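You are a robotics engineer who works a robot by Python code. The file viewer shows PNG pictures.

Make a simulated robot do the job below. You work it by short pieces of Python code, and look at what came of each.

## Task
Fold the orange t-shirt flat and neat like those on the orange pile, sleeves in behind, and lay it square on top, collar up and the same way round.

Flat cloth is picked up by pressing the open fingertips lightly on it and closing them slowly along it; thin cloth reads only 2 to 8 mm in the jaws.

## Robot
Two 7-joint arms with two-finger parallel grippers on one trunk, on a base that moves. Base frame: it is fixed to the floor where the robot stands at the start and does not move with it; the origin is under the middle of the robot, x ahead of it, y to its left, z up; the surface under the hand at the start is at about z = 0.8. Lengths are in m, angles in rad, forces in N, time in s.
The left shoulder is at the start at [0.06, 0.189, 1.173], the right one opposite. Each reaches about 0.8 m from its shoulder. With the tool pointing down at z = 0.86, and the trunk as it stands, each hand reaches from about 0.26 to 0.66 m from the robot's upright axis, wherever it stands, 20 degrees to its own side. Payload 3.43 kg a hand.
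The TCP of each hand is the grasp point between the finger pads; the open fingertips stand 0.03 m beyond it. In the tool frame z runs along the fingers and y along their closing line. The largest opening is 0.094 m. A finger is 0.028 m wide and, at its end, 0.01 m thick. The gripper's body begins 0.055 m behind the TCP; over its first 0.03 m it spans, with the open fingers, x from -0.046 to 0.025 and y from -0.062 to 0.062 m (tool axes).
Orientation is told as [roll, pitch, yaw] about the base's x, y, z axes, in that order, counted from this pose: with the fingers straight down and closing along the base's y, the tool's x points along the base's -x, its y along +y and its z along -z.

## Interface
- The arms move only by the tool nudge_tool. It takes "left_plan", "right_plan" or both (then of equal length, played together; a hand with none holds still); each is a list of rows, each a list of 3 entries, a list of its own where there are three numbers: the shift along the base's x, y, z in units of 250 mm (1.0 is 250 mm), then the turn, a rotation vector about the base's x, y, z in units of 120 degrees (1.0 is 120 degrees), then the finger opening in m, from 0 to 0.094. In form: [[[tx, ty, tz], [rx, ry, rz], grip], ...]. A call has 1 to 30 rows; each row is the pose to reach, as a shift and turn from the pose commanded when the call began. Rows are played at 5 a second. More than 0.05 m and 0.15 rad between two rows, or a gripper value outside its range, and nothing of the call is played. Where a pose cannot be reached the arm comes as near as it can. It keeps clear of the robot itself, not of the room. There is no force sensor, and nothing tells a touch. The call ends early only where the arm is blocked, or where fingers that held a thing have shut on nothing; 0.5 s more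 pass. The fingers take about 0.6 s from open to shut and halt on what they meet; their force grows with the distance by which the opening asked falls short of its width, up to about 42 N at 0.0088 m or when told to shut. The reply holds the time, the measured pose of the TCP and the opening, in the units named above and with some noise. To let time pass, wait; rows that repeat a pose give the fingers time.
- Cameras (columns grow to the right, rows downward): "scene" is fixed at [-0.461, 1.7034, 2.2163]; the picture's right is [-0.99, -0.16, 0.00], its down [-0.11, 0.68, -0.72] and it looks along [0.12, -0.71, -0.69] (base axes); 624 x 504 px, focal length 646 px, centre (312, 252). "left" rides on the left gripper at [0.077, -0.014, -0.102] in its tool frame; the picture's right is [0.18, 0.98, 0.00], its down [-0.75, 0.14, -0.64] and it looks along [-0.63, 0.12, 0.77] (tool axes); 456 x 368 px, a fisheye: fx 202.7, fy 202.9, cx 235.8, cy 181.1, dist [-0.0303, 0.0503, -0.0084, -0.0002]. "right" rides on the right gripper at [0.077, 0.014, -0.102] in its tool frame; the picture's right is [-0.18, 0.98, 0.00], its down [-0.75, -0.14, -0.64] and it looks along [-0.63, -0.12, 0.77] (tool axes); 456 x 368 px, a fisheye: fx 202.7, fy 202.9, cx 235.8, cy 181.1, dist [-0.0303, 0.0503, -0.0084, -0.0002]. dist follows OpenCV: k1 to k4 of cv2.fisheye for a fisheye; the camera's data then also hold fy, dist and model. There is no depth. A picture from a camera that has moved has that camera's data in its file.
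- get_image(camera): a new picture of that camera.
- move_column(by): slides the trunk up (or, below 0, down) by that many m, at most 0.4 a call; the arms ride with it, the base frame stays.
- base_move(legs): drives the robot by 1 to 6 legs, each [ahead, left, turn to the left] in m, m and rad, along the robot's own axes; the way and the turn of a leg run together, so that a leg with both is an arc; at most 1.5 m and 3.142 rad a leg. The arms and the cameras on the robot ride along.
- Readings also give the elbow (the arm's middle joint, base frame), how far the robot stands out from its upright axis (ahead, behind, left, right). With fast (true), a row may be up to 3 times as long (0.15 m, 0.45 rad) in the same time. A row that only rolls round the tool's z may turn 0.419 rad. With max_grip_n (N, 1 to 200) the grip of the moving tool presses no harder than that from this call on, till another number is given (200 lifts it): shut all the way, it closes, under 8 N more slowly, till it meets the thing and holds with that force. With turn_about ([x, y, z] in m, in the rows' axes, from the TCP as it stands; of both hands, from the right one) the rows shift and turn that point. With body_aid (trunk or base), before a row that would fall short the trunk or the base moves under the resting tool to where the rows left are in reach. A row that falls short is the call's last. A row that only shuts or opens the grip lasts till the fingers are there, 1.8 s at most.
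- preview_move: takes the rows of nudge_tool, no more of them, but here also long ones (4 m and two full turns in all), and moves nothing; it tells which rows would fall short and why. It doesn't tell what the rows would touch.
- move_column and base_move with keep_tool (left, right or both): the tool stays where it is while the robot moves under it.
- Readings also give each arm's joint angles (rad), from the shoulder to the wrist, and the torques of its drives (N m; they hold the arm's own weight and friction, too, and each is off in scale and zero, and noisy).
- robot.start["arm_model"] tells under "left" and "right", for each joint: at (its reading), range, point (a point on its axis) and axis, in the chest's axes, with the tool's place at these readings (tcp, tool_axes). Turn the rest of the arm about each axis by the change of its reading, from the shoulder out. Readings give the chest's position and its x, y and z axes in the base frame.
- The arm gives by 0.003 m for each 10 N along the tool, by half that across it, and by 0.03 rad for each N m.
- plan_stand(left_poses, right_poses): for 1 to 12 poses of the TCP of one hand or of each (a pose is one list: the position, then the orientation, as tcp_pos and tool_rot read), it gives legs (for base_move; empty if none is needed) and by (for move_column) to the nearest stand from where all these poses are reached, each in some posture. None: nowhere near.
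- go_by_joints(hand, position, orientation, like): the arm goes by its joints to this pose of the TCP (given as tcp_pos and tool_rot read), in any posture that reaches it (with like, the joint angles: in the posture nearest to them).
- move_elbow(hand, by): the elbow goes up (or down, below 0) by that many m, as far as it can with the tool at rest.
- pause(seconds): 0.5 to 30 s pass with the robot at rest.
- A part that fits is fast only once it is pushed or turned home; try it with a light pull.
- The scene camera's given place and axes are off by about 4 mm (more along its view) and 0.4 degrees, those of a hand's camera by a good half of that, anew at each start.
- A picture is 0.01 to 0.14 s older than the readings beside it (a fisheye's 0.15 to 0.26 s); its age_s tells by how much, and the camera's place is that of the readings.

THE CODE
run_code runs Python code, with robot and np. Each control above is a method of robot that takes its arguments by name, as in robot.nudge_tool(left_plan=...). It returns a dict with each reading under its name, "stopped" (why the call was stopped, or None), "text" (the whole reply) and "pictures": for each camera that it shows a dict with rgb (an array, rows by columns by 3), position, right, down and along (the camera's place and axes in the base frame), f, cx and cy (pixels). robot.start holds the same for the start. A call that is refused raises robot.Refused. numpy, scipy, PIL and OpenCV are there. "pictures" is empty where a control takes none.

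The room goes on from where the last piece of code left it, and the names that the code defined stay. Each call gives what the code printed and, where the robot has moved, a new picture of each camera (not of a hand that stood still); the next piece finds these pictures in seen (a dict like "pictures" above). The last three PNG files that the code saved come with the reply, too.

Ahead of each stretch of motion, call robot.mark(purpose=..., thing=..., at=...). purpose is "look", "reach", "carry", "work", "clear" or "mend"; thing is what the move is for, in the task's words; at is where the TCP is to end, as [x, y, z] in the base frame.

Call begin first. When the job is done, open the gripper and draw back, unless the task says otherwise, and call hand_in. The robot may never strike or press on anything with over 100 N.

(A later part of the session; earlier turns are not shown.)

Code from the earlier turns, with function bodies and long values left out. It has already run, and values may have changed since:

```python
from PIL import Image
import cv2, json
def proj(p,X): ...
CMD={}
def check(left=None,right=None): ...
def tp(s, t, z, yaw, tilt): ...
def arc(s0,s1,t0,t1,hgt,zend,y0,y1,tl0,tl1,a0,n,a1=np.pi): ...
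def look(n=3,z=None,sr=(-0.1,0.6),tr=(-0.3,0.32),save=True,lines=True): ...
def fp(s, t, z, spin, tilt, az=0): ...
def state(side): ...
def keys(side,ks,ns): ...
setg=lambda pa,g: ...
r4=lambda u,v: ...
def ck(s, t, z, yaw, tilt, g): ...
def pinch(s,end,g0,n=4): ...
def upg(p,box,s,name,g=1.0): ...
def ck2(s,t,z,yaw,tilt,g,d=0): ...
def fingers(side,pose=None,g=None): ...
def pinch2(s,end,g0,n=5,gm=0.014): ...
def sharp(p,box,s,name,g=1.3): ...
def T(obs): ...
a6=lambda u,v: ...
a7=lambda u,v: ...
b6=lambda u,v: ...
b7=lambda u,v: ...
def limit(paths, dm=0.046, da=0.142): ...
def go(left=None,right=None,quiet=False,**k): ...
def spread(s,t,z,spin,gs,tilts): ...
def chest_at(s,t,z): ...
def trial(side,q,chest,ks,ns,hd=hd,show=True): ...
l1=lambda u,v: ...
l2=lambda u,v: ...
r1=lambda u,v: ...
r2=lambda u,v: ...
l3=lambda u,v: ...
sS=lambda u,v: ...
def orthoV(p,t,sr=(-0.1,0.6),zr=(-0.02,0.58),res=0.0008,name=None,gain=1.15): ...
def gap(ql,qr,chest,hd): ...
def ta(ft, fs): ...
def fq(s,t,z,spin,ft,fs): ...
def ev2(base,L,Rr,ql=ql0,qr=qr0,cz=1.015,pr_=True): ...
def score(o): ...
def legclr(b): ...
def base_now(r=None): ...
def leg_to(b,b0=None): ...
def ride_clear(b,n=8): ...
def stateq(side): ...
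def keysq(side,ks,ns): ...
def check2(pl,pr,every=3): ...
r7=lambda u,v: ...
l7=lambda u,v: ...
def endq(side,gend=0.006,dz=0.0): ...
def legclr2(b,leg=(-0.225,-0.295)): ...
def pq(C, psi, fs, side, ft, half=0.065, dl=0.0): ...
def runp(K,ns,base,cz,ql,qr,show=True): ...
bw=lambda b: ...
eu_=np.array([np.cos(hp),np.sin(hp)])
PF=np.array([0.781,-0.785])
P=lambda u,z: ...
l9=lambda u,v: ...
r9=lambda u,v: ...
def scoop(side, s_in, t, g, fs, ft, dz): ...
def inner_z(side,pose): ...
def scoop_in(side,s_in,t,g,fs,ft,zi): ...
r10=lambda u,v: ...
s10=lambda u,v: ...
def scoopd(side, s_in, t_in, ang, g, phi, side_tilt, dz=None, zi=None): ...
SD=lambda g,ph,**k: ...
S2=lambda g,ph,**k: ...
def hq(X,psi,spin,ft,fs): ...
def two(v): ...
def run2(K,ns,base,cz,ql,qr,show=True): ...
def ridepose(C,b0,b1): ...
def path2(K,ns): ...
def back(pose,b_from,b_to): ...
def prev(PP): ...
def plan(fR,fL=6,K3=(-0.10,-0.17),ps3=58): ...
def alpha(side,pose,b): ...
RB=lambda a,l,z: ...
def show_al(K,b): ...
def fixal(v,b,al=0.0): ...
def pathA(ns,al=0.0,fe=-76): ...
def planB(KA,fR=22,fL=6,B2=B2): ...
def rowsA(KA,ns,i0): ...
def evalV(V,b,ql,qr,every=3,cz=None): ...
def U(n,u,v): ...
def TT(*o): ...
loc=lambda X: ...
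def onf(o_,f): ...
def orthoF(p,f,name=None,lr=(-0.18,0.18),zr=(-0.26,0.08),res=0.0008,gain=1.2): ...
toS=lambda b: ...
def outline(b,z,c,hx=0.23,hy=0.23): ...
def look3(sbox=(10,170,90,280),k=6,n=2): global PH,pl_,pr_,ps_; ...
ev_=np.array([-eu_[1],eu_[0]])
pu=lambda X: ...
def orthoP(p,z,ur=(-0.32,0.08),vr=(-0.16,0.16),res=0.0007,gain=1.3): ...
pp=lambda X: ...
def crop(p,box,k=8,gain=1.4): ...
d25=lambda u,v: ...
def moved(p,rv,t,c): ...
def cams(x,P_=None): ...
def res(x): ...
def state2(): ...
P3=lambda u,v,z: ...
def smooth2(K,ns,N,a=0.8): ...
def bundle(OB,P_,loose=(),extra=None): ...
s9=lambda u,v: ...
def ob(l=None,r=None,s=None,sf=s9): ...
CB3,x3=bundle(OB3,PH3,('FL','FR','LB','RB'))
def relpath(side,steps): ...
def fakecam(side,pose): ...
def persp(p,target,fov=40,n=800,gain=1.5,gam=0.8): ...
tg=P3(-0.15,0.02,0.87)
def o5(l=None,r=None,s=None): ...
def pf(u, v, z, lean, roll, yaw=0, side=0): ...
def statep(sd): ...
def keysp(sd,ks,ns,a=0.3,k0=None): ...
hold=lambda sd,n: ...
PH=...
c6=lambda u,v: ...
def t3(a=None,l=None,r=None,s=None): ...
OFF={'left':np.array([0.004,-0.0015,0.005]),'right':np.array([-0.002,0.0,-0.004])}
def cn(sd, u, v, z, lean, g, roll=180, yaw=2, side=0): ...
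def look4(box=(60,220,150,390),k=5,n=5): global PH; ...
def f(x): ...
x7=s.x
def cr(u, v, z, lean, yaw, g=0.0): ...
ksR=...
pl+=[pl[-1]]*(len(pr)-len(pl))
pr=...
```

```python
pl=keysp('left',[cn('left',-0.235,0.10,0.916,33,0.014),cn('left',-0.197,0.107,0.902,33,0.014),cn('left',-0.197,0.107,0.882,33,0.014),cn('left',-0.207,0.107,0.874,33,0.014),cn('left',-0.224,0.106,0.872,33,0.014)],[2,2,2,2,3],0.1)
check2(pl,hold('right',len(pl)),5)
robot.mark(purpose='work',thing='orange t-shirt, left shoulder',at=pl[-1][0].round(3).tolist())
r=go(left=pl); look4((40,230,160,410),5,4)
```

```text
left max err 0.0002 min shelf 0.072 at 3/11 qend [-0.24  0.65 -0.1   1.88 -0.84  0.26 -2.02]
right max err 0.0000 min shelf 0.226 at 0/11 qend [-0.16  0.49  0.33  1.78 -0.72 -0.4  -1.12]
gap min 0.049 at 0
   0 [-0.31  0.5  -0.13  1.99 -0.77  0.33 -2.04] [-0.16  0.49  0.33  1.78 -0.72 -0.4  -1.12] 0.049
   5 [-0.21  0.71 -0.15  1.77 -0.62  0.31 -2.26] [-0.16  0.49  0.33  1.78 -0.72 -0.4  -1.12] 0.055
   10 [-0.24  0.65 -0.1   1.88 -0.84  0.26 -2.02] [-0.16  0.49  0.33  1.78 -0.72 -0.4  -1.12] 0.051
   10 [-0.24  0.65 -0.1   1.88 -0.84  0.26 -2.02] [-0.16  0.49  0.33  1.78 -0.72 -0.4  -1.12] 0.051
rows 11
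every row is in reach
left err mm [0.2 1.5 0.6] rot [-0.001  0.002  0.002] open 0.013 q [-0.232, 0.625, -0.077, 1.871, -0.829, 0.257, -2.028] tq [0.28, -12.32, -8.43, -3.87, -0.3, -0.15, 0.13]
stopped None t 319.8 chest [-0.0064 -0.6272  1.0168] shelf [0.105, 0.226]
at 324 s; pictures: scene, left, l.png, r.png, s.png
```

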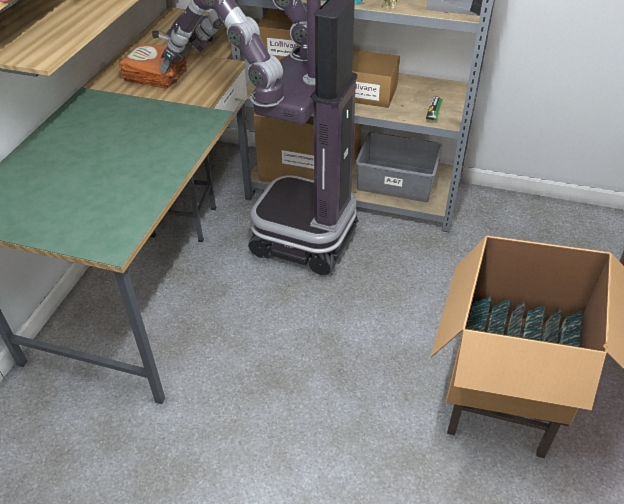

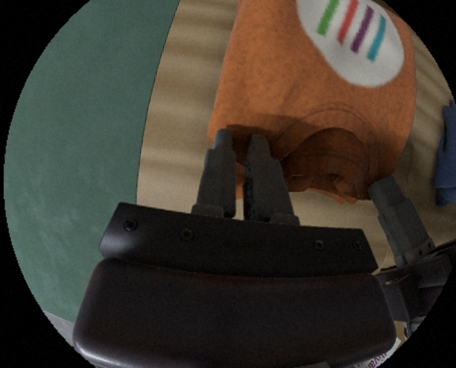

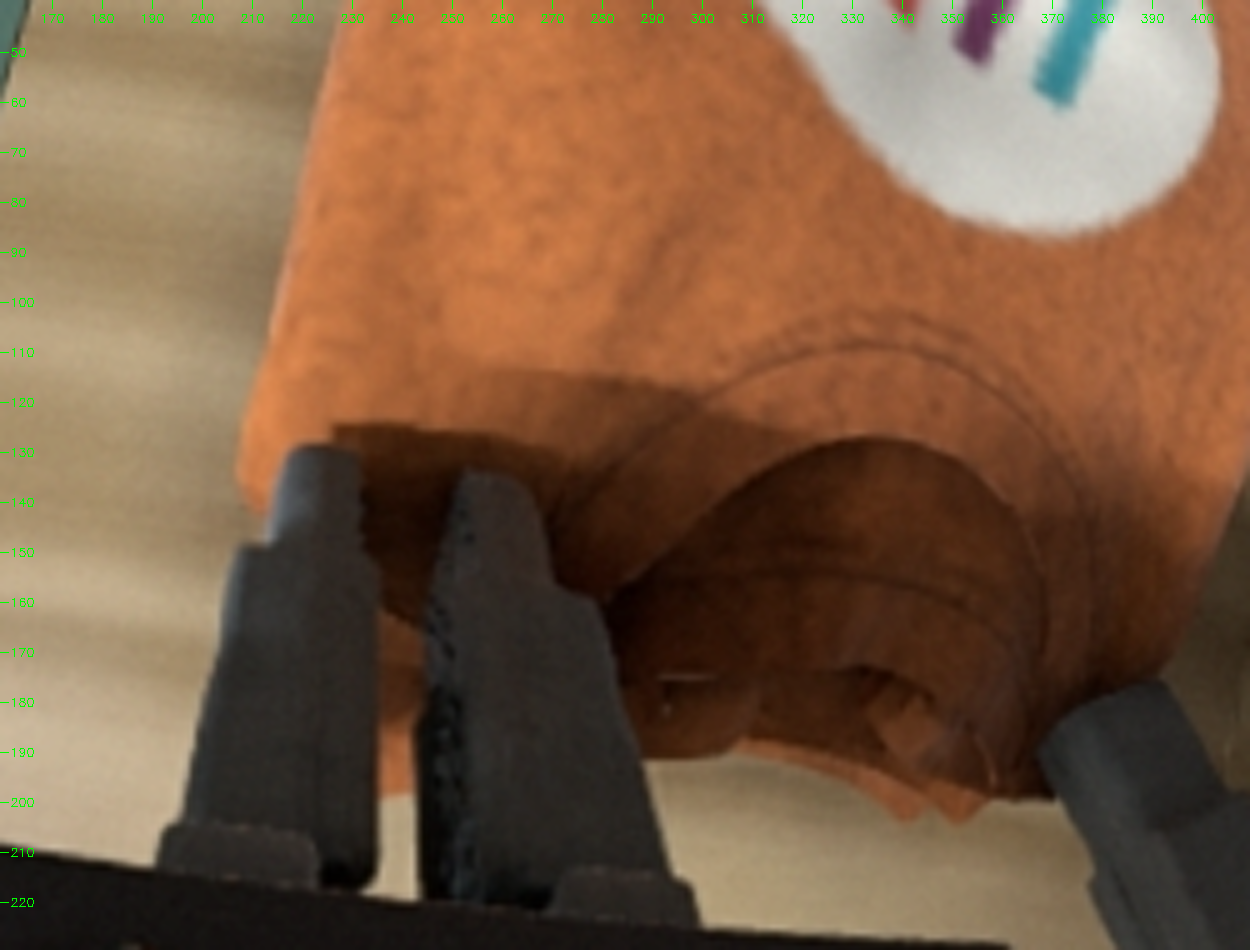

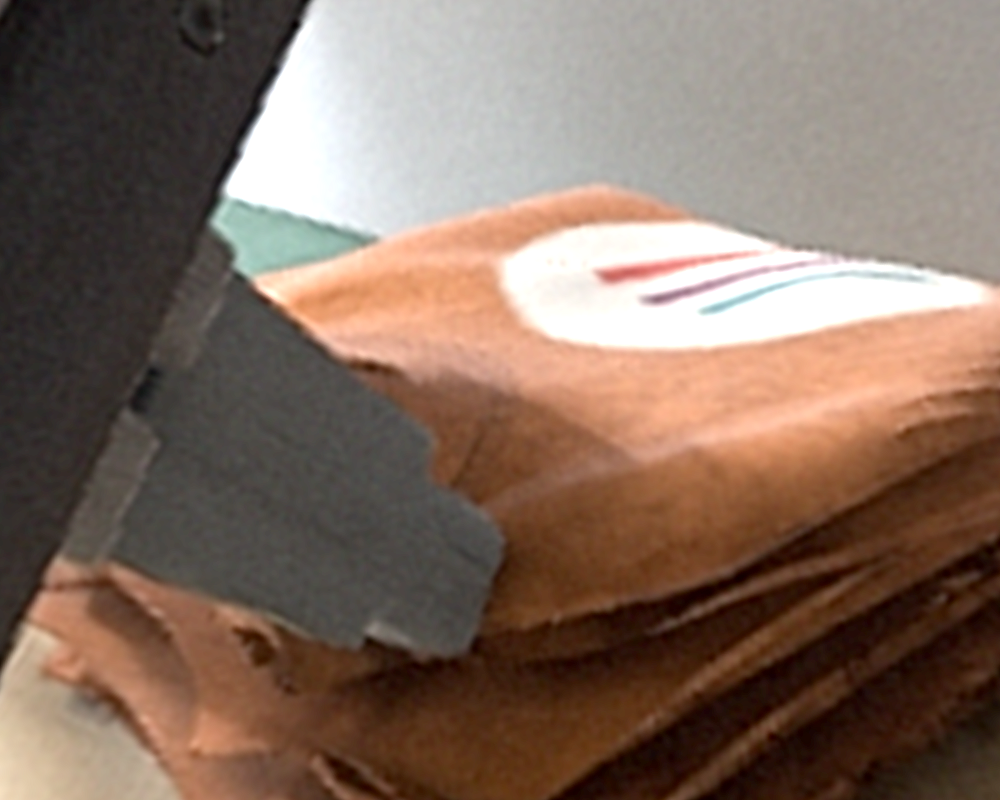

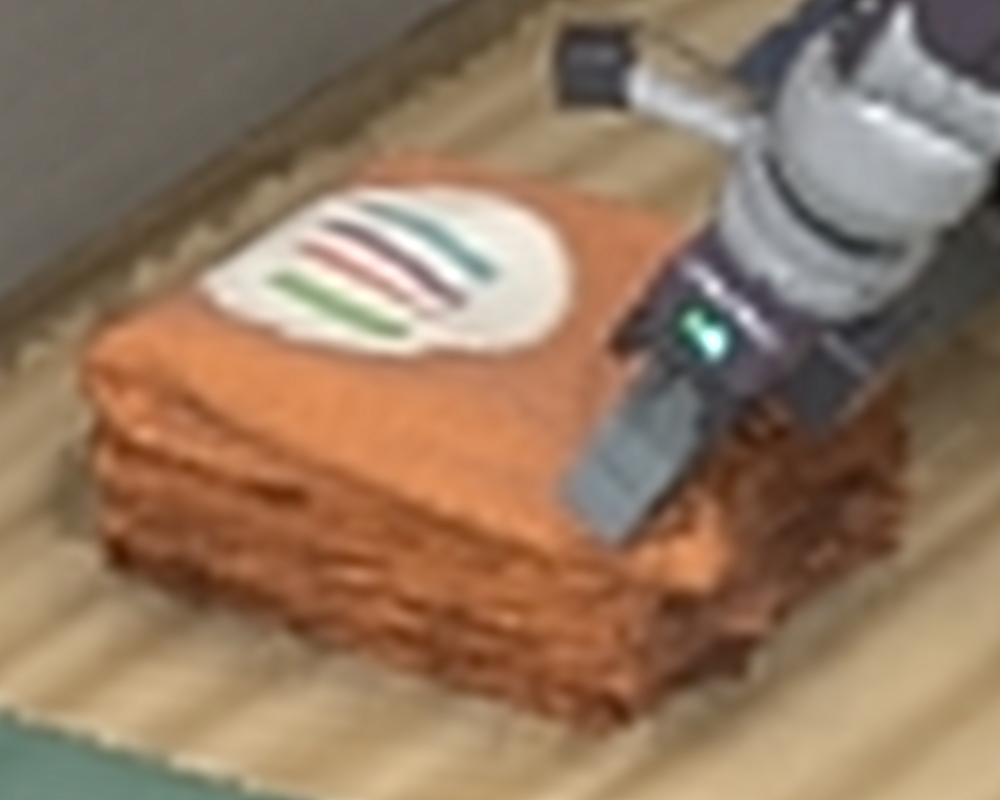

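```python
pl=keysp('left',[cn('left',-0.227,0.106,0.897,33,0.014),cn('left',-0.255,0.102,0.922,37,0.02),cn('left',-0.305,0.085,0.935,46,0.034)],[2,2,4],0.2)
pr=keysp('right',[cr(-0.220,-0.050,0.894,50,24),cr(-0.245,-0.065,0.92,52,24,0.012),cr(-0.29,-0.095,0.945,55,22,0.034)],[2,2,4],0.2)
check2(pl,pr,4)
robot.mark(purpose='clear',thing='orange t-shirt',at=((pl[-1][0]+pr[-1][0])/2).round(3).tolist())
r=go(left=pl,right=pr); look4((0,170,160,390),6,10)
```

```text
left max err 0.0002 min shelf 0.095 at 1/8 qend [-0.43  0.17  0.2   2.13 -1.76  0.4  -0.96]
right max err 0.0002 min shelf 0.205 at 4/8 qend [-0.04  0.15  0.29  2.11 -0.86 -0.47 -1.03]
gap min 0.051 at 0
   0 [-0.24  0.62 -0.1   1.87 -0.77  0.28 -2.09] [-0.16  0.48  0.31  1.8  -0.76 -0.39 -1.08] 0.051
   4 [-0.32  0.37 -0.01  2.06 -1.26  0.29 -1.55] [-0.09  0.28  0.28  1.99 -0.87 -0.43 -1.  ] 0.07
   7 [-0.43  0.17  0.2   2.13 -1.76  0.4  -0.96] [-0.04  0.15  0.29  2.11 -0.86 -0.47 -1.03] 0.081
rows 8
every row is in reach
left err mm [0.1 1.5 0.1] rot [ 0.002  0.004 -0.   ] open 0.034 q [-0.429, 0.122, 0.278, 2.084, -1.726, 0.389, -1.002] tq [0.48, -8.15, -8.09, -4.27, -0.18, 0.39, 0.01]
right err mm [-0.3  1.6  0.5] rot [ 0.003 -0.002 -0.002] open 0.034 q [-0.04, 0.138, 0.305, 2.105, -0.846, -0.471, -1.033] tq [-0.38, -9.22, -8.89, -4.61, 0.23, -0.71, 0.13]
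stopped None t 328.1 chest [-0.0069 -0.6272  1.0169] shelf [0.118, 0.211]
at 328 s; pictures: scene, right, left, l.png, r.png, s.png
```

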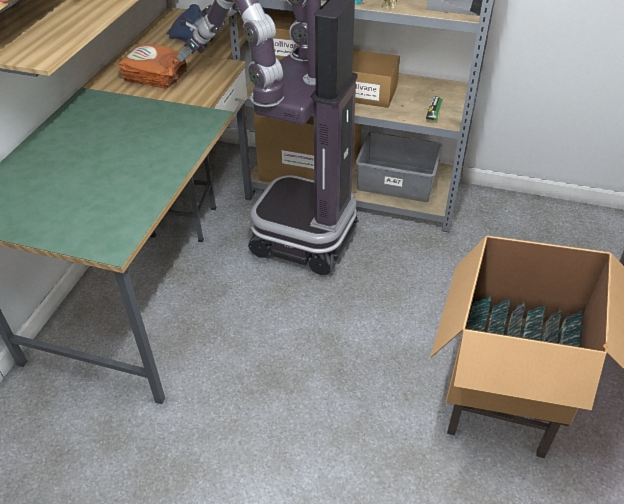

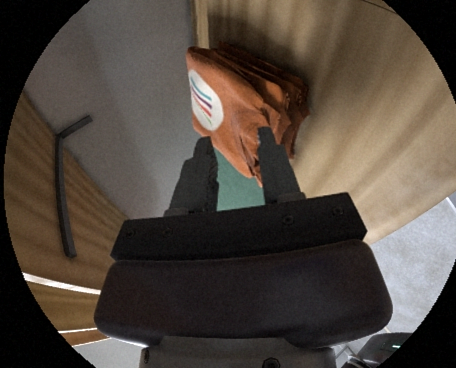

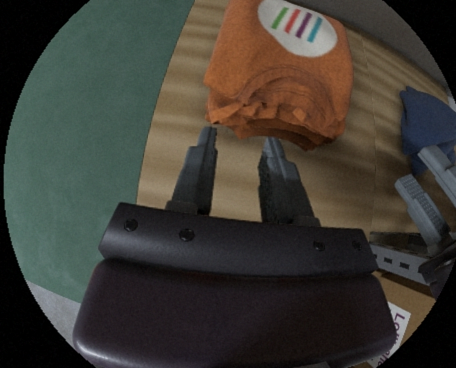

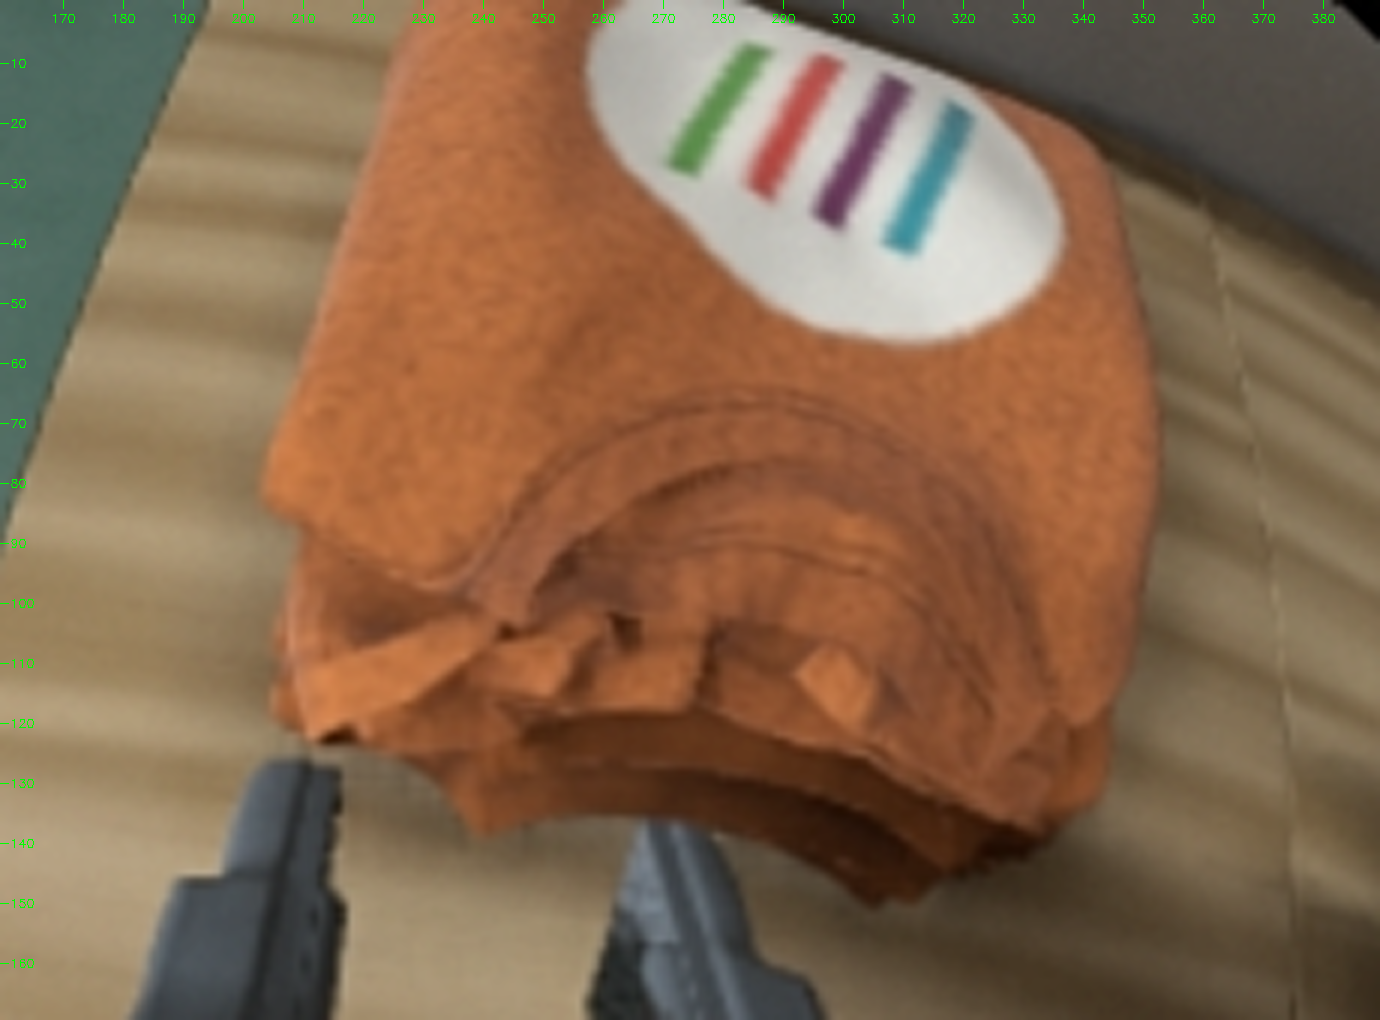

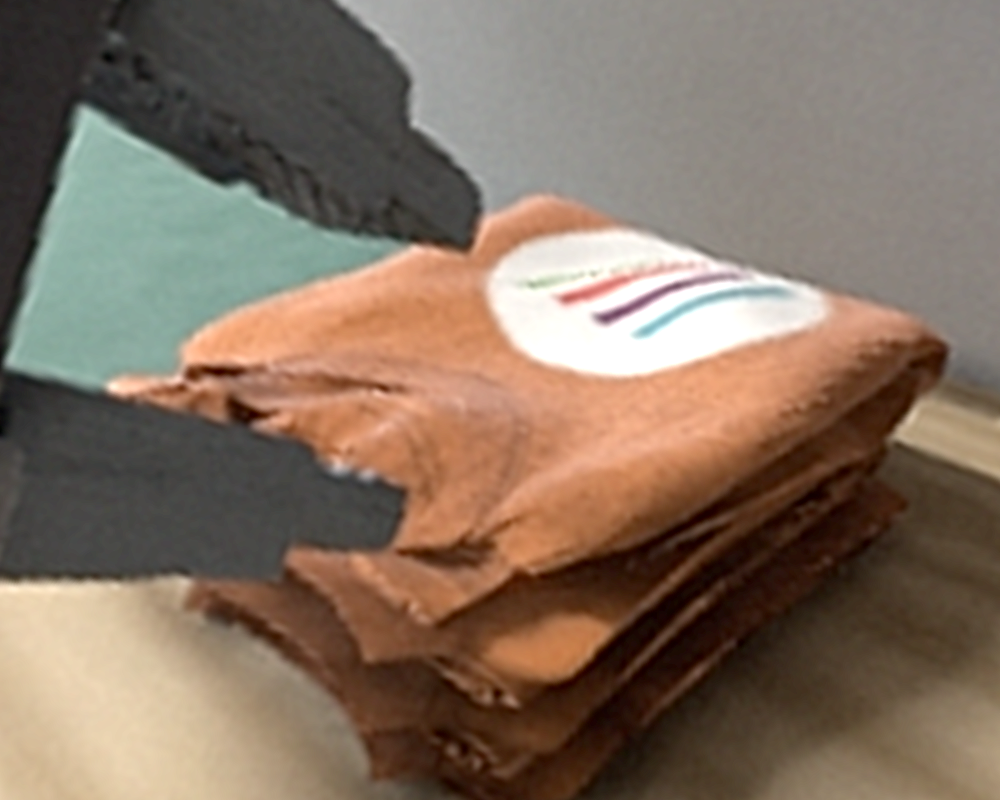

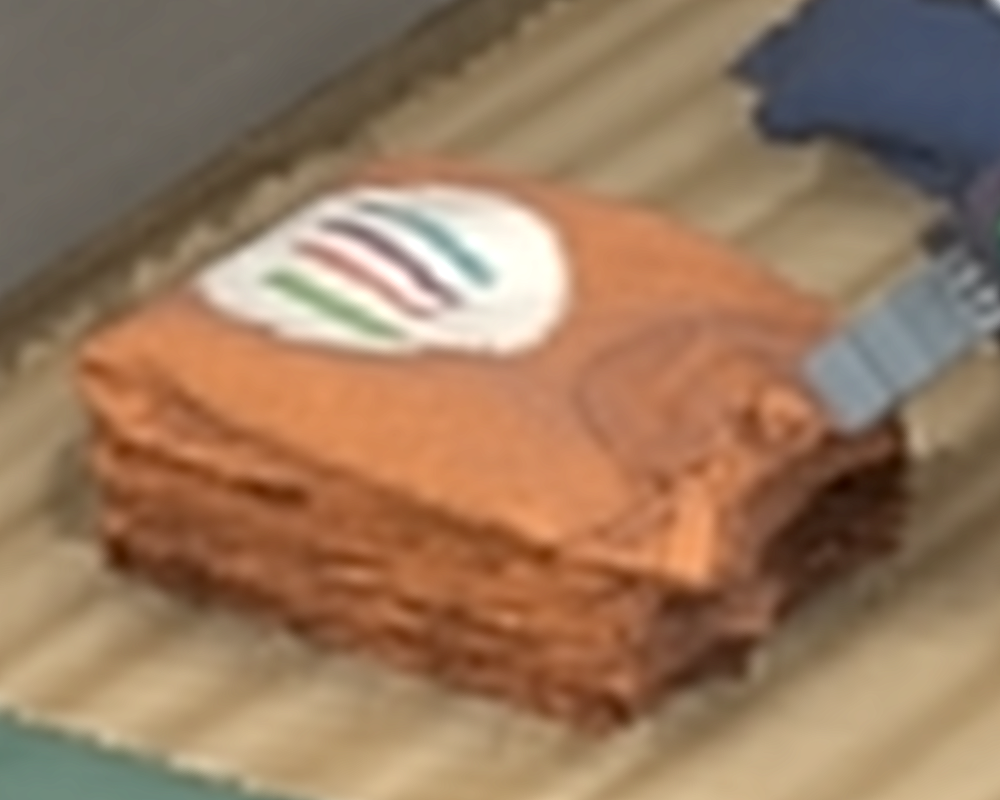

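```python
PH8=dict(PH); _,mR8=persp(PH8['r'],tg,52,1000); _,mS8=persp(PH8['s'],P3(-0.12,0.02,0.86),6.5,1000)
def o8(l=None,r=None,s=None):
    d={}
    if l: d['l']=c6(*l)
    if r: d['r']=mR8(*r)
    if s: d['s']=mS8(*s)
    return d
OB8=dict(greenN=o8((682,174),(524,284),(398,336)),redN=o8((760,198),(560,300),(428,314)),purN=o8((828,226),(597,321),(460,304)),tealN=o8((900,250),(638,335),(490,280)),
 greenF=o8((758,44),None,(270,275)),redF=o8((828,56),(700,266),(298,247)),purF=o8((898,78),(745,275),(322,224)),tealF=o8((960,106),(795,295),(362,205)),
 shL=o8((264,495),(184,365),(555,548)),hemL=o8((318,742),(108,384),(705,585)),hemR=o8((1042,828),(432,622)),neckR=o8((985,770),(398,550)),shR=o8((1085,722),(515,570)),
 pFL=o8(None,(540,196),(80,365)),pFR=o8((1092,150),(945,350),(385,158)),collar=o8((770,392),(520,425),(580,385)),
 pileNeckR=dict(l=c6(955,868),r=mR8(367,660),s=(184.5,62)),neckL=o8((510,622),(232,405),(680,480)))
CB8,x8=bundle(OB8,PH8,('pFL','pFR','shL','shR','collar','neckL','hemL'))
Image.fromarray(np.hstack([orthoP(CB3['s'],0.858,res=0.0005),orthoP(CB8['l'],0.886,res=0.0005,gain=1.15)])).save('o.png')
```

```text
cost 6.8 114 [-0.03  1.49 -0.45] [-0.003   0.0005 -0.0043] [ 0.09 -1.13 -0.03] [ 0.0024 -0.0006  0.0038] [0.0048 0.0015 0.0009]
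   greenN [-0.0978  0.0576  0.8955]
   redN [-0.0976  0.0384  0.8951]
   purN [-0.0976  0.0202  0.8923]
   tealN [-0.0975  0.0013  0.8929]
   greenF [-0.033   0.0405  0.8945]
   redF [-0.0331  0.0226  0.898 ]
   purF [-0.0308  0.0028  0.8983]
   tealF [-0.0308 -0.0181  0.8966]
   shL [-0.2024  0.1298  0.8745]
   hemL [-0.2493  0.1104  0.8741]
   hemR [-0.2321 -0.0481  0.8699]
   neckR [-0.2263 -0.0274  0.8778]
   shR [-0.2081 -0.0536  0.8777]
   pFL [-0.0168  0.1324  0.8968]
   pFR [-0.0077 -0.0694  0.8861]
   collar [-0.138   0.0208  0.8675]
   pileNeckR [-0.2415 -0.0335  0.8544]
   neckL [-0.219   0.0763  0.8783]
at 328 s; pictures: o.png
```

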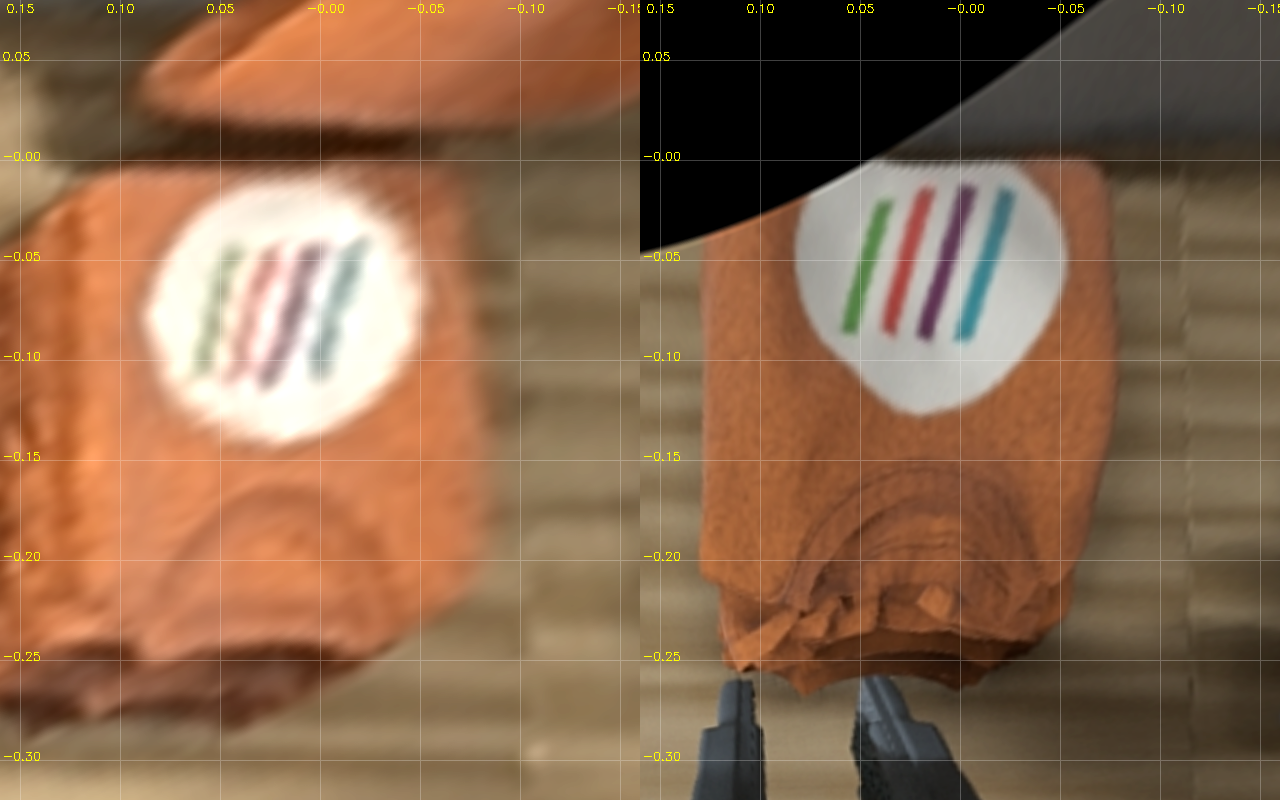

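```python
kP=[cn('left',-0.16,0.075,0.94,49,0.055),cn('left',-0.04,0.07,0.925,52,0.066),cn('left',-0.026,0.07,0.895,52,0.066),cn('left',-0.024,0.07,0.868,52,0.066),cn('left',-0.026,0.07,0.895,52,0.066),cn('left',-0.04,0.07,0.93,52,0.066)]
pl=keysp('left',kP,[4,4,2,3,3,2],0.1)
check2(pl,hold('right',len(pl)),2)
```

```text
left max err 0.0002 min shelf 0.056 at 6/18 qend [-0.23  1.06 -0.19  1.14 -0.82  0.38 -2.13]
right max err 0.0000 min shelf 0.212 at 0/18 qend [-0.04  0.15  0.3   2.1  -0.86 -0.47 -1.03]
gap min 0.074 at 0
   0 [-0.39  0.23  0.24  1.98 -1.69  0.37 -1.07] [-0.04  0.15  0.3   2.1  -0.86 -0.47 -1.03] 0.074
   2 [-0.33  0.45  0.11  1.79 -1.55  0.33 -1.28] [-0.04  0.15  0.3   2.1  -0.86 -0.47 -1.03] 0.083
   4 [-0.28  0.69 -0.03  1.57 -1.3   0.31 -1.58] [-0.04  0.15  0.3   2.1  -0.86 -0.47 -1.03] 0.1
   6 [-0.24  0.96 -0.15  1.27 -0.97  0.34 -1.97] [-0.04  0.15  0.3   2.1  -0.86 -0.47 -1.03] 0.119
   8 [-0.23  1.12 -0.19  1.08 -0.82  0.37 -2.13] [-0.04  0.15  0.3   2.1  -0.86 -0.47 -1.03] 0.125
   10 [-0.22  1.18 -0.18  1.04 -0.89  0.35 -2.06] [-0.04  0.15  0.3   2.1  -0.86 -0.47 -1.03] 0.122
   12 [-0.22  1.2  -0.17  1.03 -0.94  0.33 -2.01] [-0.04  0.15  0.3   2.1  -0.86 -0.47 -1.03] 0.121
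   14 [-0.22  1.18 -0.18  1.04 -0.88  0.35 -2.07] [-0.04  0.15  0.3   2.1  -0.86 -0.47 -1.03] 0.123
   16 [-0.23  1.11 -0.19  1.09 -0.83  0.37 -2.13] [-0.04  0.15  0.3   2.1  -0.86 -0.47 -1.03] 0.125
   17 [-0.23  1.06 -0.19  1.14 -0.82  0.38 -2.13] [-0.04  0.15  0.3   2.1  -0.86 -0.47 -1.03] 0.127
rows 18
every row is in reach
at 328 s; pictures: scene
```

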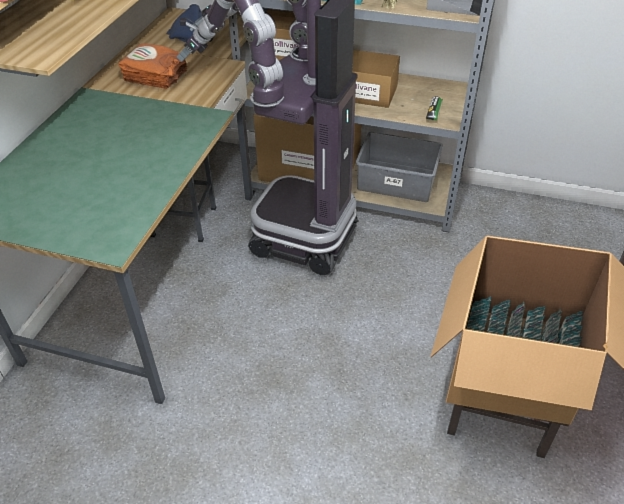

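```python
robot.mark(purpose='work',thing='orange t-shirt, pressing the fold flat',at=pl[12][0].round(3).tolist())
r=go(left=pl); look4((20,230,130,410),5,8)
a=persp(PH8['r'],P3(-0.06,0.03,0.885),30,1200,1.3,0.8)[0][200:700]; b=persp(PH['r'],P3(-0.06,0.03,0.885),30,1200,1.3,0.8)[0][200:700]
Image.fromarray(np.vstack([a,b])).save('r.png')
```

```text
left err mm [ 0.1  1.5 -0.1] rot [0.001 0.006 0.002] open 0.065 q [-0.229, 1.031, -0.168, 1.141, -0.824, 0.374, -2.133] tq [0.25, -17.78, -10.56, -5.43, -0.33, -0.54, 0.08]
stopped None t 332.2 chest [-0.0057 -0.6277  1.017 ] shelf [0.053, 0.21]
at 332 s; pictures: scene, left, l.png, s.png, r.png
```

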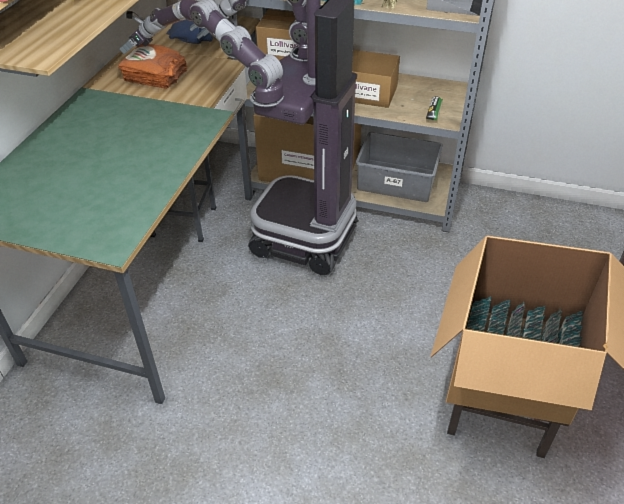

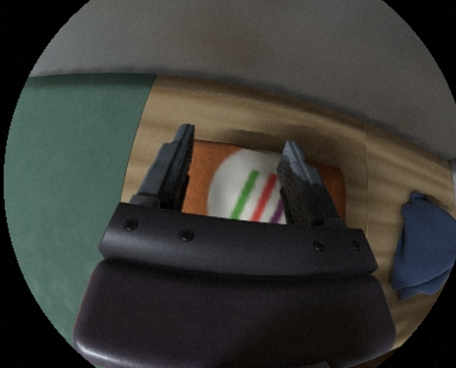

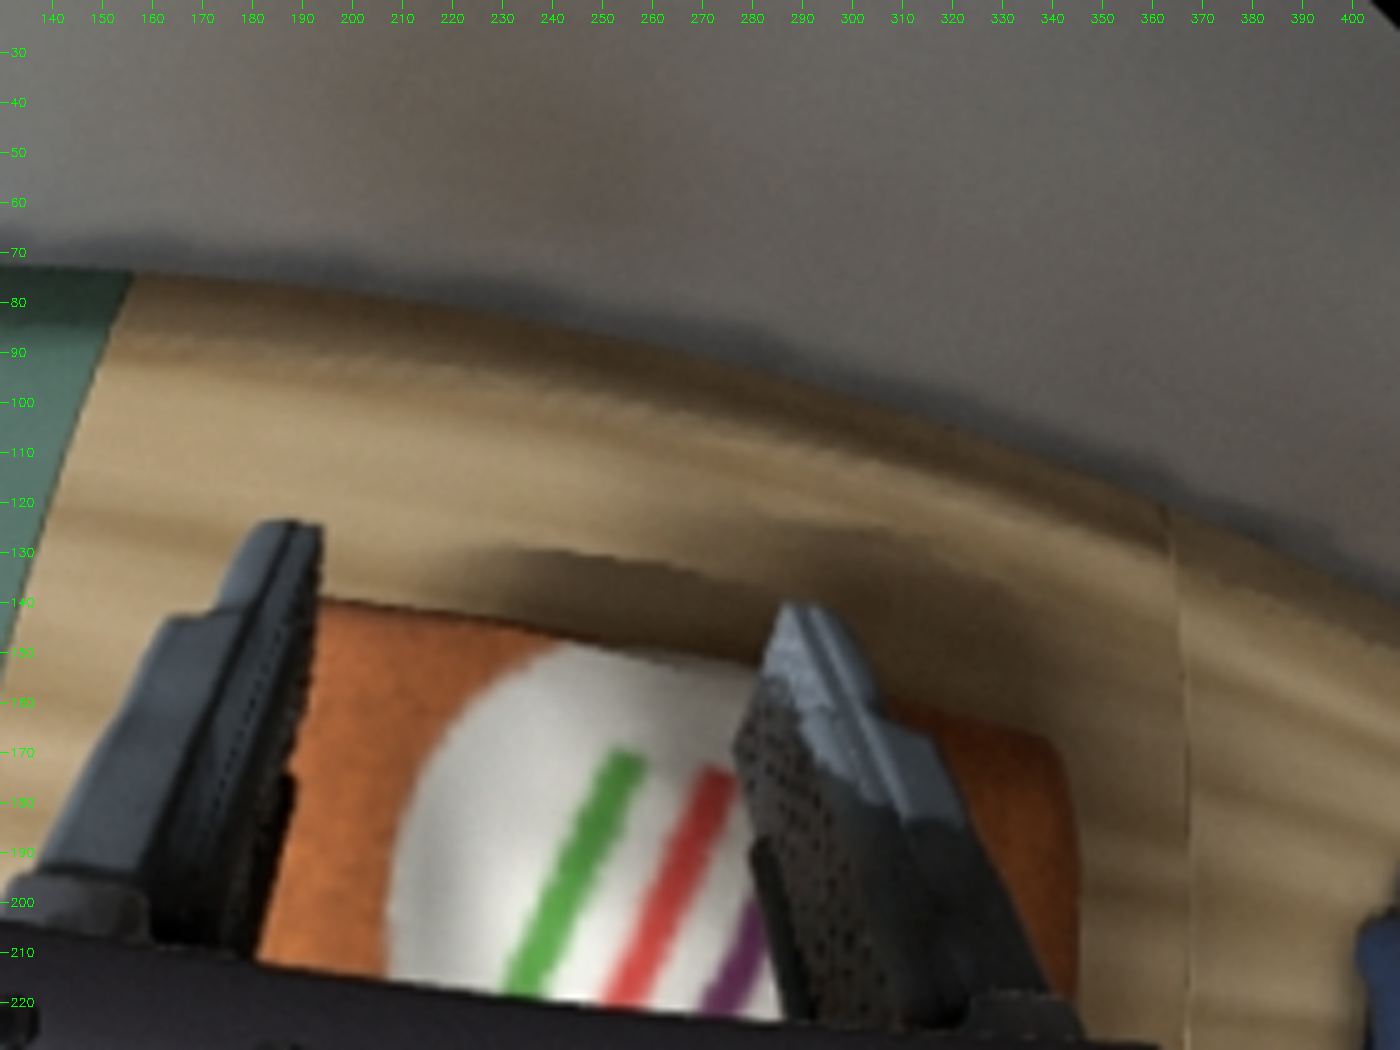

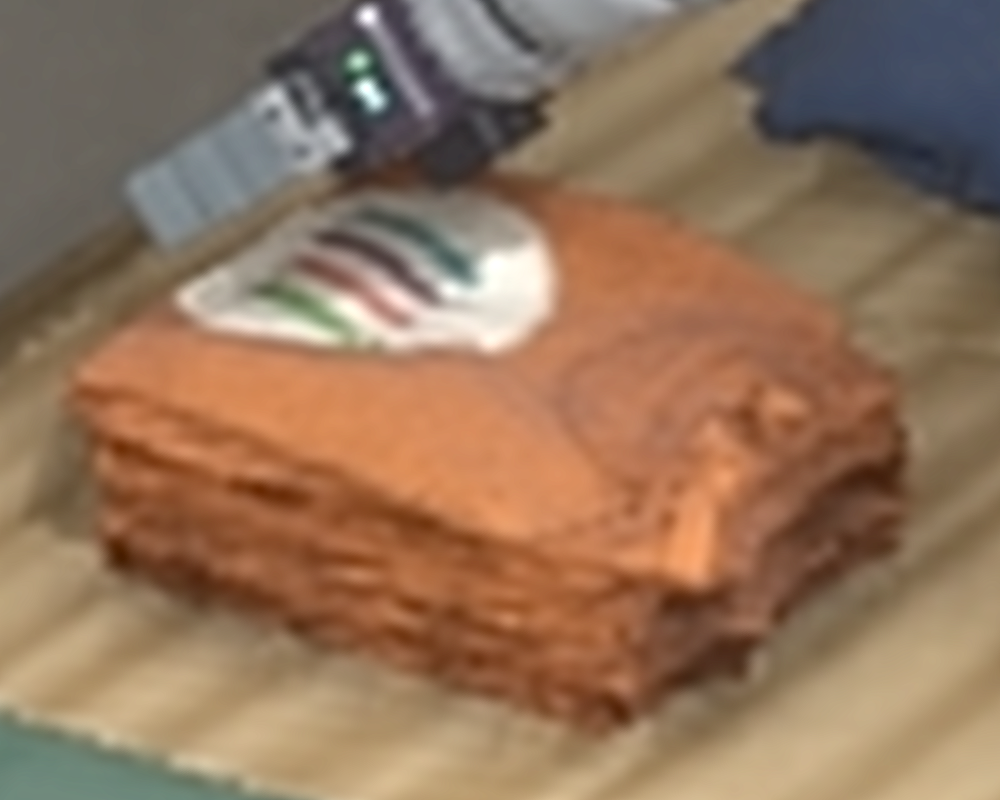

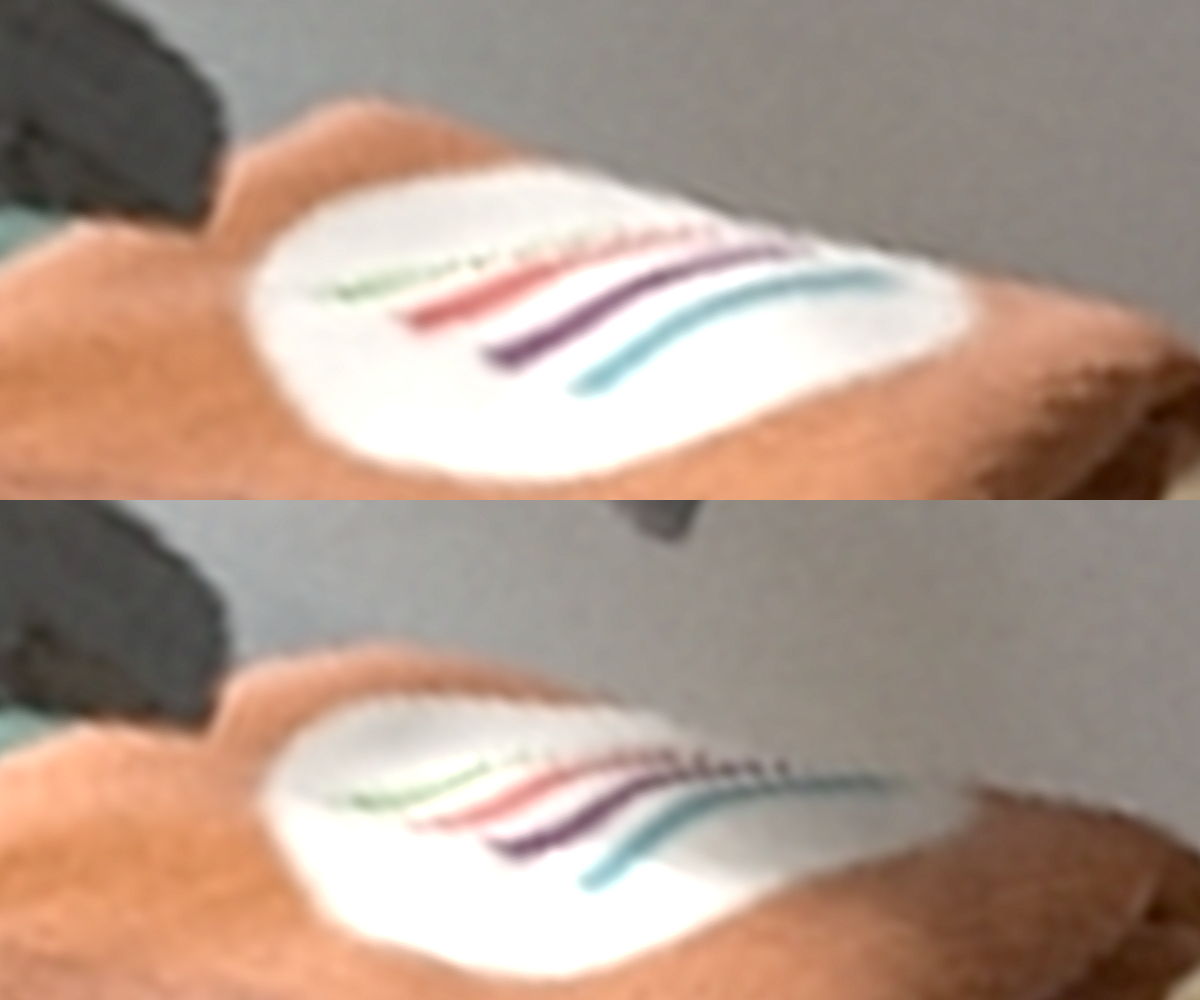

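```python
PH9=dict(PH); C9r=dict(CB8['r'],rgb=PH9['r']['rgb']); C9s=dict(CB8['s'],rgb=PH9['s']['rgb'])
tpL=CMD['left'][0]+0.03*CMD['left'][1][:,2]; C9l=moved(PH9['l'],np.zeros(3),x7[3:],tpL)
def stripe_pts(p,col,box):
    im=cv2.resize(p['rgb'],None,fx=4,fy=4,interpolation=cv2.INTER_CUBIC); hsv=cv2.cvtColor(im,cv2.COLOR_RGB2HSV).astype(int)
    lo,hi={'teal':(85,108),'pur':(135,172),'green':(35,70)}[col]; m=(hsv[...,0]>=lo)&(hsv[...,0]<=hi)&(hsv[...,1]>45)
    yy,xx=np.nonzero(m); u=(xx+0.5)/4-0.5; v=(yy+0.5)/4-0.5; k=(v>box[0])&(v<box[1])&(u>box[2])&(u<box[3]); return np.c_[u[k],v[k]]
def profile(Cr,Cs,col):
    A=stripe_pts(Cr,col,(60,135,188,225)); B=stripe_pts(Cs,col,(43,62,124,153))
    if len(A)<10 or len(B)<10: return None
    from scipy.spatial import cKDTree
    out=[]
    for u in np.arange(-0.09,-0.025,0.01):
        vs,zs=np.meshgrid(np.arange(-0.04,0.08,0.001),np.arange(0.87,0.915,0.001),indexing='ij'); X=np.dstack([PF+u*eu_+vs[...,None]*ev_,zs])
        da=cKDTree(A).query(proj(Cr,X))[0]; db=cKDTree(B).query(proj(Cs,X))[0]; w=np.exp(-(da/0.3)**2-(db/0.2)**2)
        out.append((round(u,2),round((w*vs).sum()/w.sum(),3),round((w*zs).sum()/w.sum(),4)))
    return np.array(out)
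for col in ('teal','pur'):
    print(col,'before',profile(CB8['r'],CB8['s'],col)[:,2],'\n    after',profile(C9r,C9s,col)[:,2],profile(C9r,C9s,col)[:,1])
Image.fromarray(persp(C9r,tg,52,1000,1.3,0.8)[0]).save('r.png')
```

```text
Traceback (most recent call last):
  File "code191", line 18, in <module>
    print(col,'before',profile(CB8['r'],CB8['s'],col)[:,2],'\n    after',profile(C9r,C9s,col)[:,2],profile(C9r,C9s,col)[:,1])
                       ~~~~~~~~~~~~~~~~~~~~~~~~~~~~~~^^^^^
TypeError: 'NoneType' object is not subscriptable
at 332 s; pictures: none, as the robot has not moved
```

```python
def stripe_pts(p,col,box):
    im=cv2.resize(p['rgb'],None,fx=4,fy=4,interpolation=cv2.INTER_CUBIC).astype(float); R_,G_,B_=im[...,0],im[...,1],im[...,2]
    sc={'teal':(G_+B_)/2-R_,'pur':B_-G_-0.0*R_}[col]
    yy,xx=np.mgrid[:sc.shape[0],:sc.shape[1]]; u=(xx+0.5)/4-0.5; v=(yy+0.5)/4-0.5; k=(v>box[0])&(v<box[1])&(u>box[2])&(u<box[3])
    th=sc[k].max()-{'teal':22,'pur':14}[col]; k&=sc>th; return np.c_[u[k],v[k]]
for col in ('teal','pur'):
    a=profile(CB8['r'],CB8['s'],col); b=profile(C9r,C9s,col)
    print(col,'\n',a.T if a is not None else None,'\n',b.T if b is not None else None)
Image.fromarray(persp(C9r,tg,52,1000,1.3,0.8)[0]).save('r.png')
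```

```text
teal 
 [[-0.09   -0.08   -0.07   -0.06   -0.05   -0.04   -0.03  ]
 [-0.001  -0.003  -0.005  -0.008  -0.009  -0.006      nan]
 [ 0.8955  0.8984  0.9004  0.9009  0.8998  0.8966     nan]] 
 [[-0.09   -0.08   -0.07   -0.06   -0.05   -0.04   -0.03  ]
 [ 0.001   0.003   0.005   0.032   0.029   0.031   0.033 ]
 [ 0.8949  0.8953  0.8959  0.8781  0.877   0.8784  0.8779]]
pur 
 [[-0.09   -0.08   -0.07   -0.06   -0.05   -0.04   -0.03  ]
 [ 0.007   0.009   0.01    0.009   0.011   0.012   0.018 ]
 [ 0.8997  0.8982  0.898   0.8998  0.8985  0.8974  0.8937]] 
 [[-0.09   -0.08   -0.07   -0.06   -0.05   -0.04   -0.03  ]
 [ 0.012   0.012   0.014   0.017   0.02    0.023   0.026 ]
 [ 0.8961  0.8957  0.8952  0.8956  0.8956  0.894   0.8917]]
at 332 s; pictures: r.png
```

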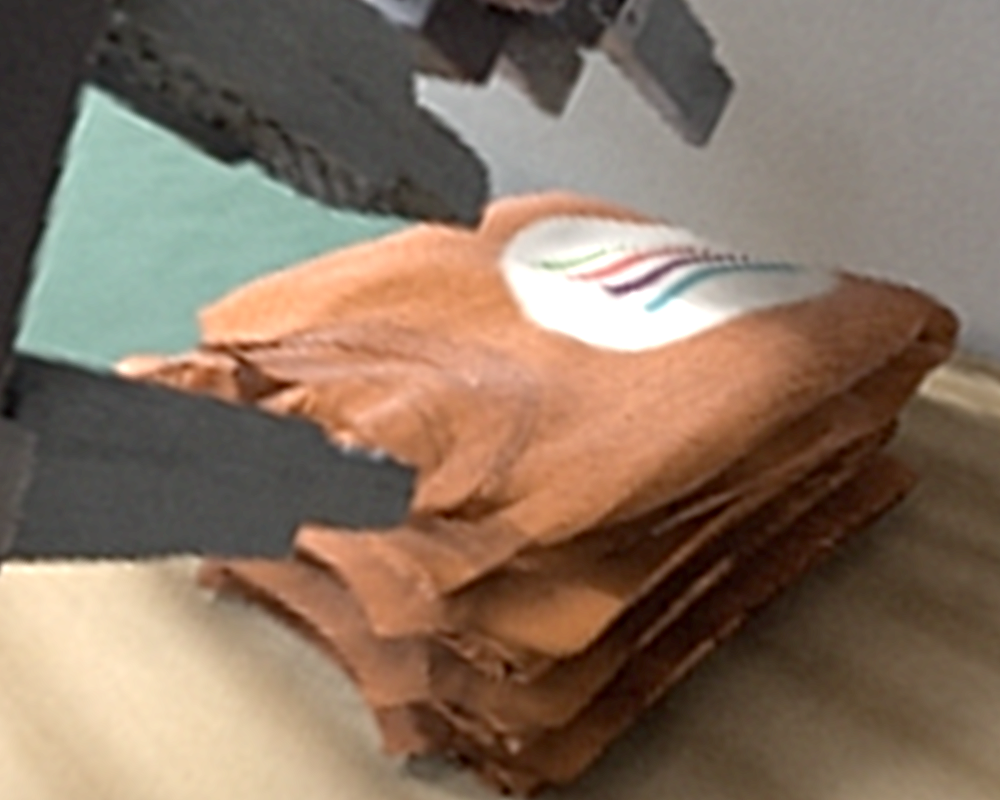

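```python
kP=[cn('left',-0.072,0.038,0.915,48,0.05),cn('left',-0.078,0.036,0.892,47,0.05),cn('left',-0.087,0.036,0.870,47,0.05),cn('left',-0.091,0.036,0.894,47,0.05),cn('left',-0.12,0.042,0.925,47,0.05),cn('left',-0.30,0.085,0.945,47,0.05)]
pl=keysp('left',kP,[3,2,3,3,2,6],0.1)
check2(pl,hold('right',len(pl)),3)
```

```text
left max err 0.0001 min shelf 0.055 at 0/19 qend [-0.43  0.14  0.24  2.09 -1.73  0.4  -1.01]
right max err 0.0000 min shelf 0.212 at 0/19 qend [-0.04  0.14  0.3   2.1  -0.86 -0.47 -1.03]
gap min 0.064 at 16
   0 [-0.26  1.02 -0.16  1.16 -0.82  0.4  -2.11] [-0.04  0.14  0.3   2.1  -0.86 -0.47 -1.03] 0.113
   3 [-0.3   1.   -0.14  1.21 -0.84  0.42 -2.06] [-0.04  0.14  0.3   2.1  -0.86 -0.47 -1.03] 0.089
   6 [-0.31  1.   -0.09  1.26 -1.01  0.37 -1.86] [-0.04  0.14  0.3   2.1  -0.86 -0.47 -1.03] 0.08
   9 [-0.31  0.97 -0.09  1.28 -1.01  0.37 -1.86] [-0.04  0.14  0.3   2.1  -0.86 -0.47 -1.03] 0.079
   12 [-0.33  0.79 -0.08  1.46 -1.04  0.38 -1.82] [-0.04  0.14  0.3   2.1  -0.86 -0.47 -1.03] 0.075
   15 [-0.36  0.5   0.05  1.77 -1.4   0.35 -1.41] [-0.04  0.14  0.3   2.1  -0.86 -0.47 -1.03] 0.069
   18 [-0.43  0.14  0.24  2.09 -1.73  0.4  -1.01] [-0.04  0.14  0.3   2.1  -0.86 -0.47 -1.03] 0.079
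   18 [-0.43  0.14  0.24  2.09 -1.73  0.4  -1.01] [-0.04  0.14  0.3   2.1  -0.86 -0.47 -1.03] 0.079
rows 19
every row is in reach
at 332 s; pictures: scene
```

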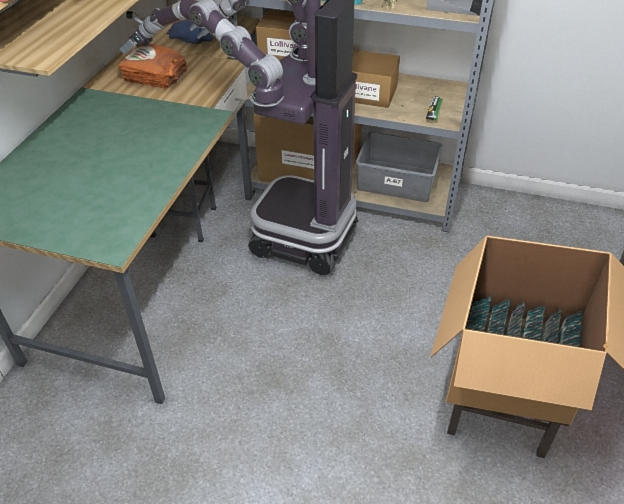

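```python
robot.mark(purpose='work',thing='orange t-shirt, pressing the chest flat',at=pl[7][0].round(3).tolist())
r=go(left=pl); look4((0,170,160,390),6,10)
PH10=dict(PH); C10r=dict(CB8['r'],rgb=PH['r']['rgb']); C10s=dict(CB8['s'],rgb=PH['s']['rgb'])
for col in ('teal','pur'):
    b=profile(C10r,C10s,col); print(col,b.T if b is not None else None)
```

```text
left err mm [ 0.5  1.5 -0.9] rot [-0.002  0.001 -0.002] open 0.05 q [-0.426, 0.065, 0.361, 2.021, -1.695, 0.389, -1.047] tq [0.48, -8.08, -8.37, -4.33, -0.21, 0.39, 0.03]
stopped None t 336.6 chest [-0.0068 -0.6274  1.0168] shelf [0.11, 0.21]
teal [[-0.09   -0.08   -0.07   -0.06   -0.05   -0.04   -0.03  ]
 [-0.006  -0.003  -0.004  -0.007  -0.01   -0.016  -0.015 ]
 [ 0.8962  0.8947  0.8947  0.895   0.8956  0.8938  0.8914]]
pur [[-0.09   -0.08   -0.07   -0.06   -0.05   -0.04   -0.03  ]
 [ 0.003   0.009   0.013   0.011   0.008   0.006   0.004 ]
 [ 0.8989  0.8953  0.8934  0.8949  0.8943  0.8929  0.8898]]
at 337 s; pictures: scene, left, l.png, r.png, s.png
```

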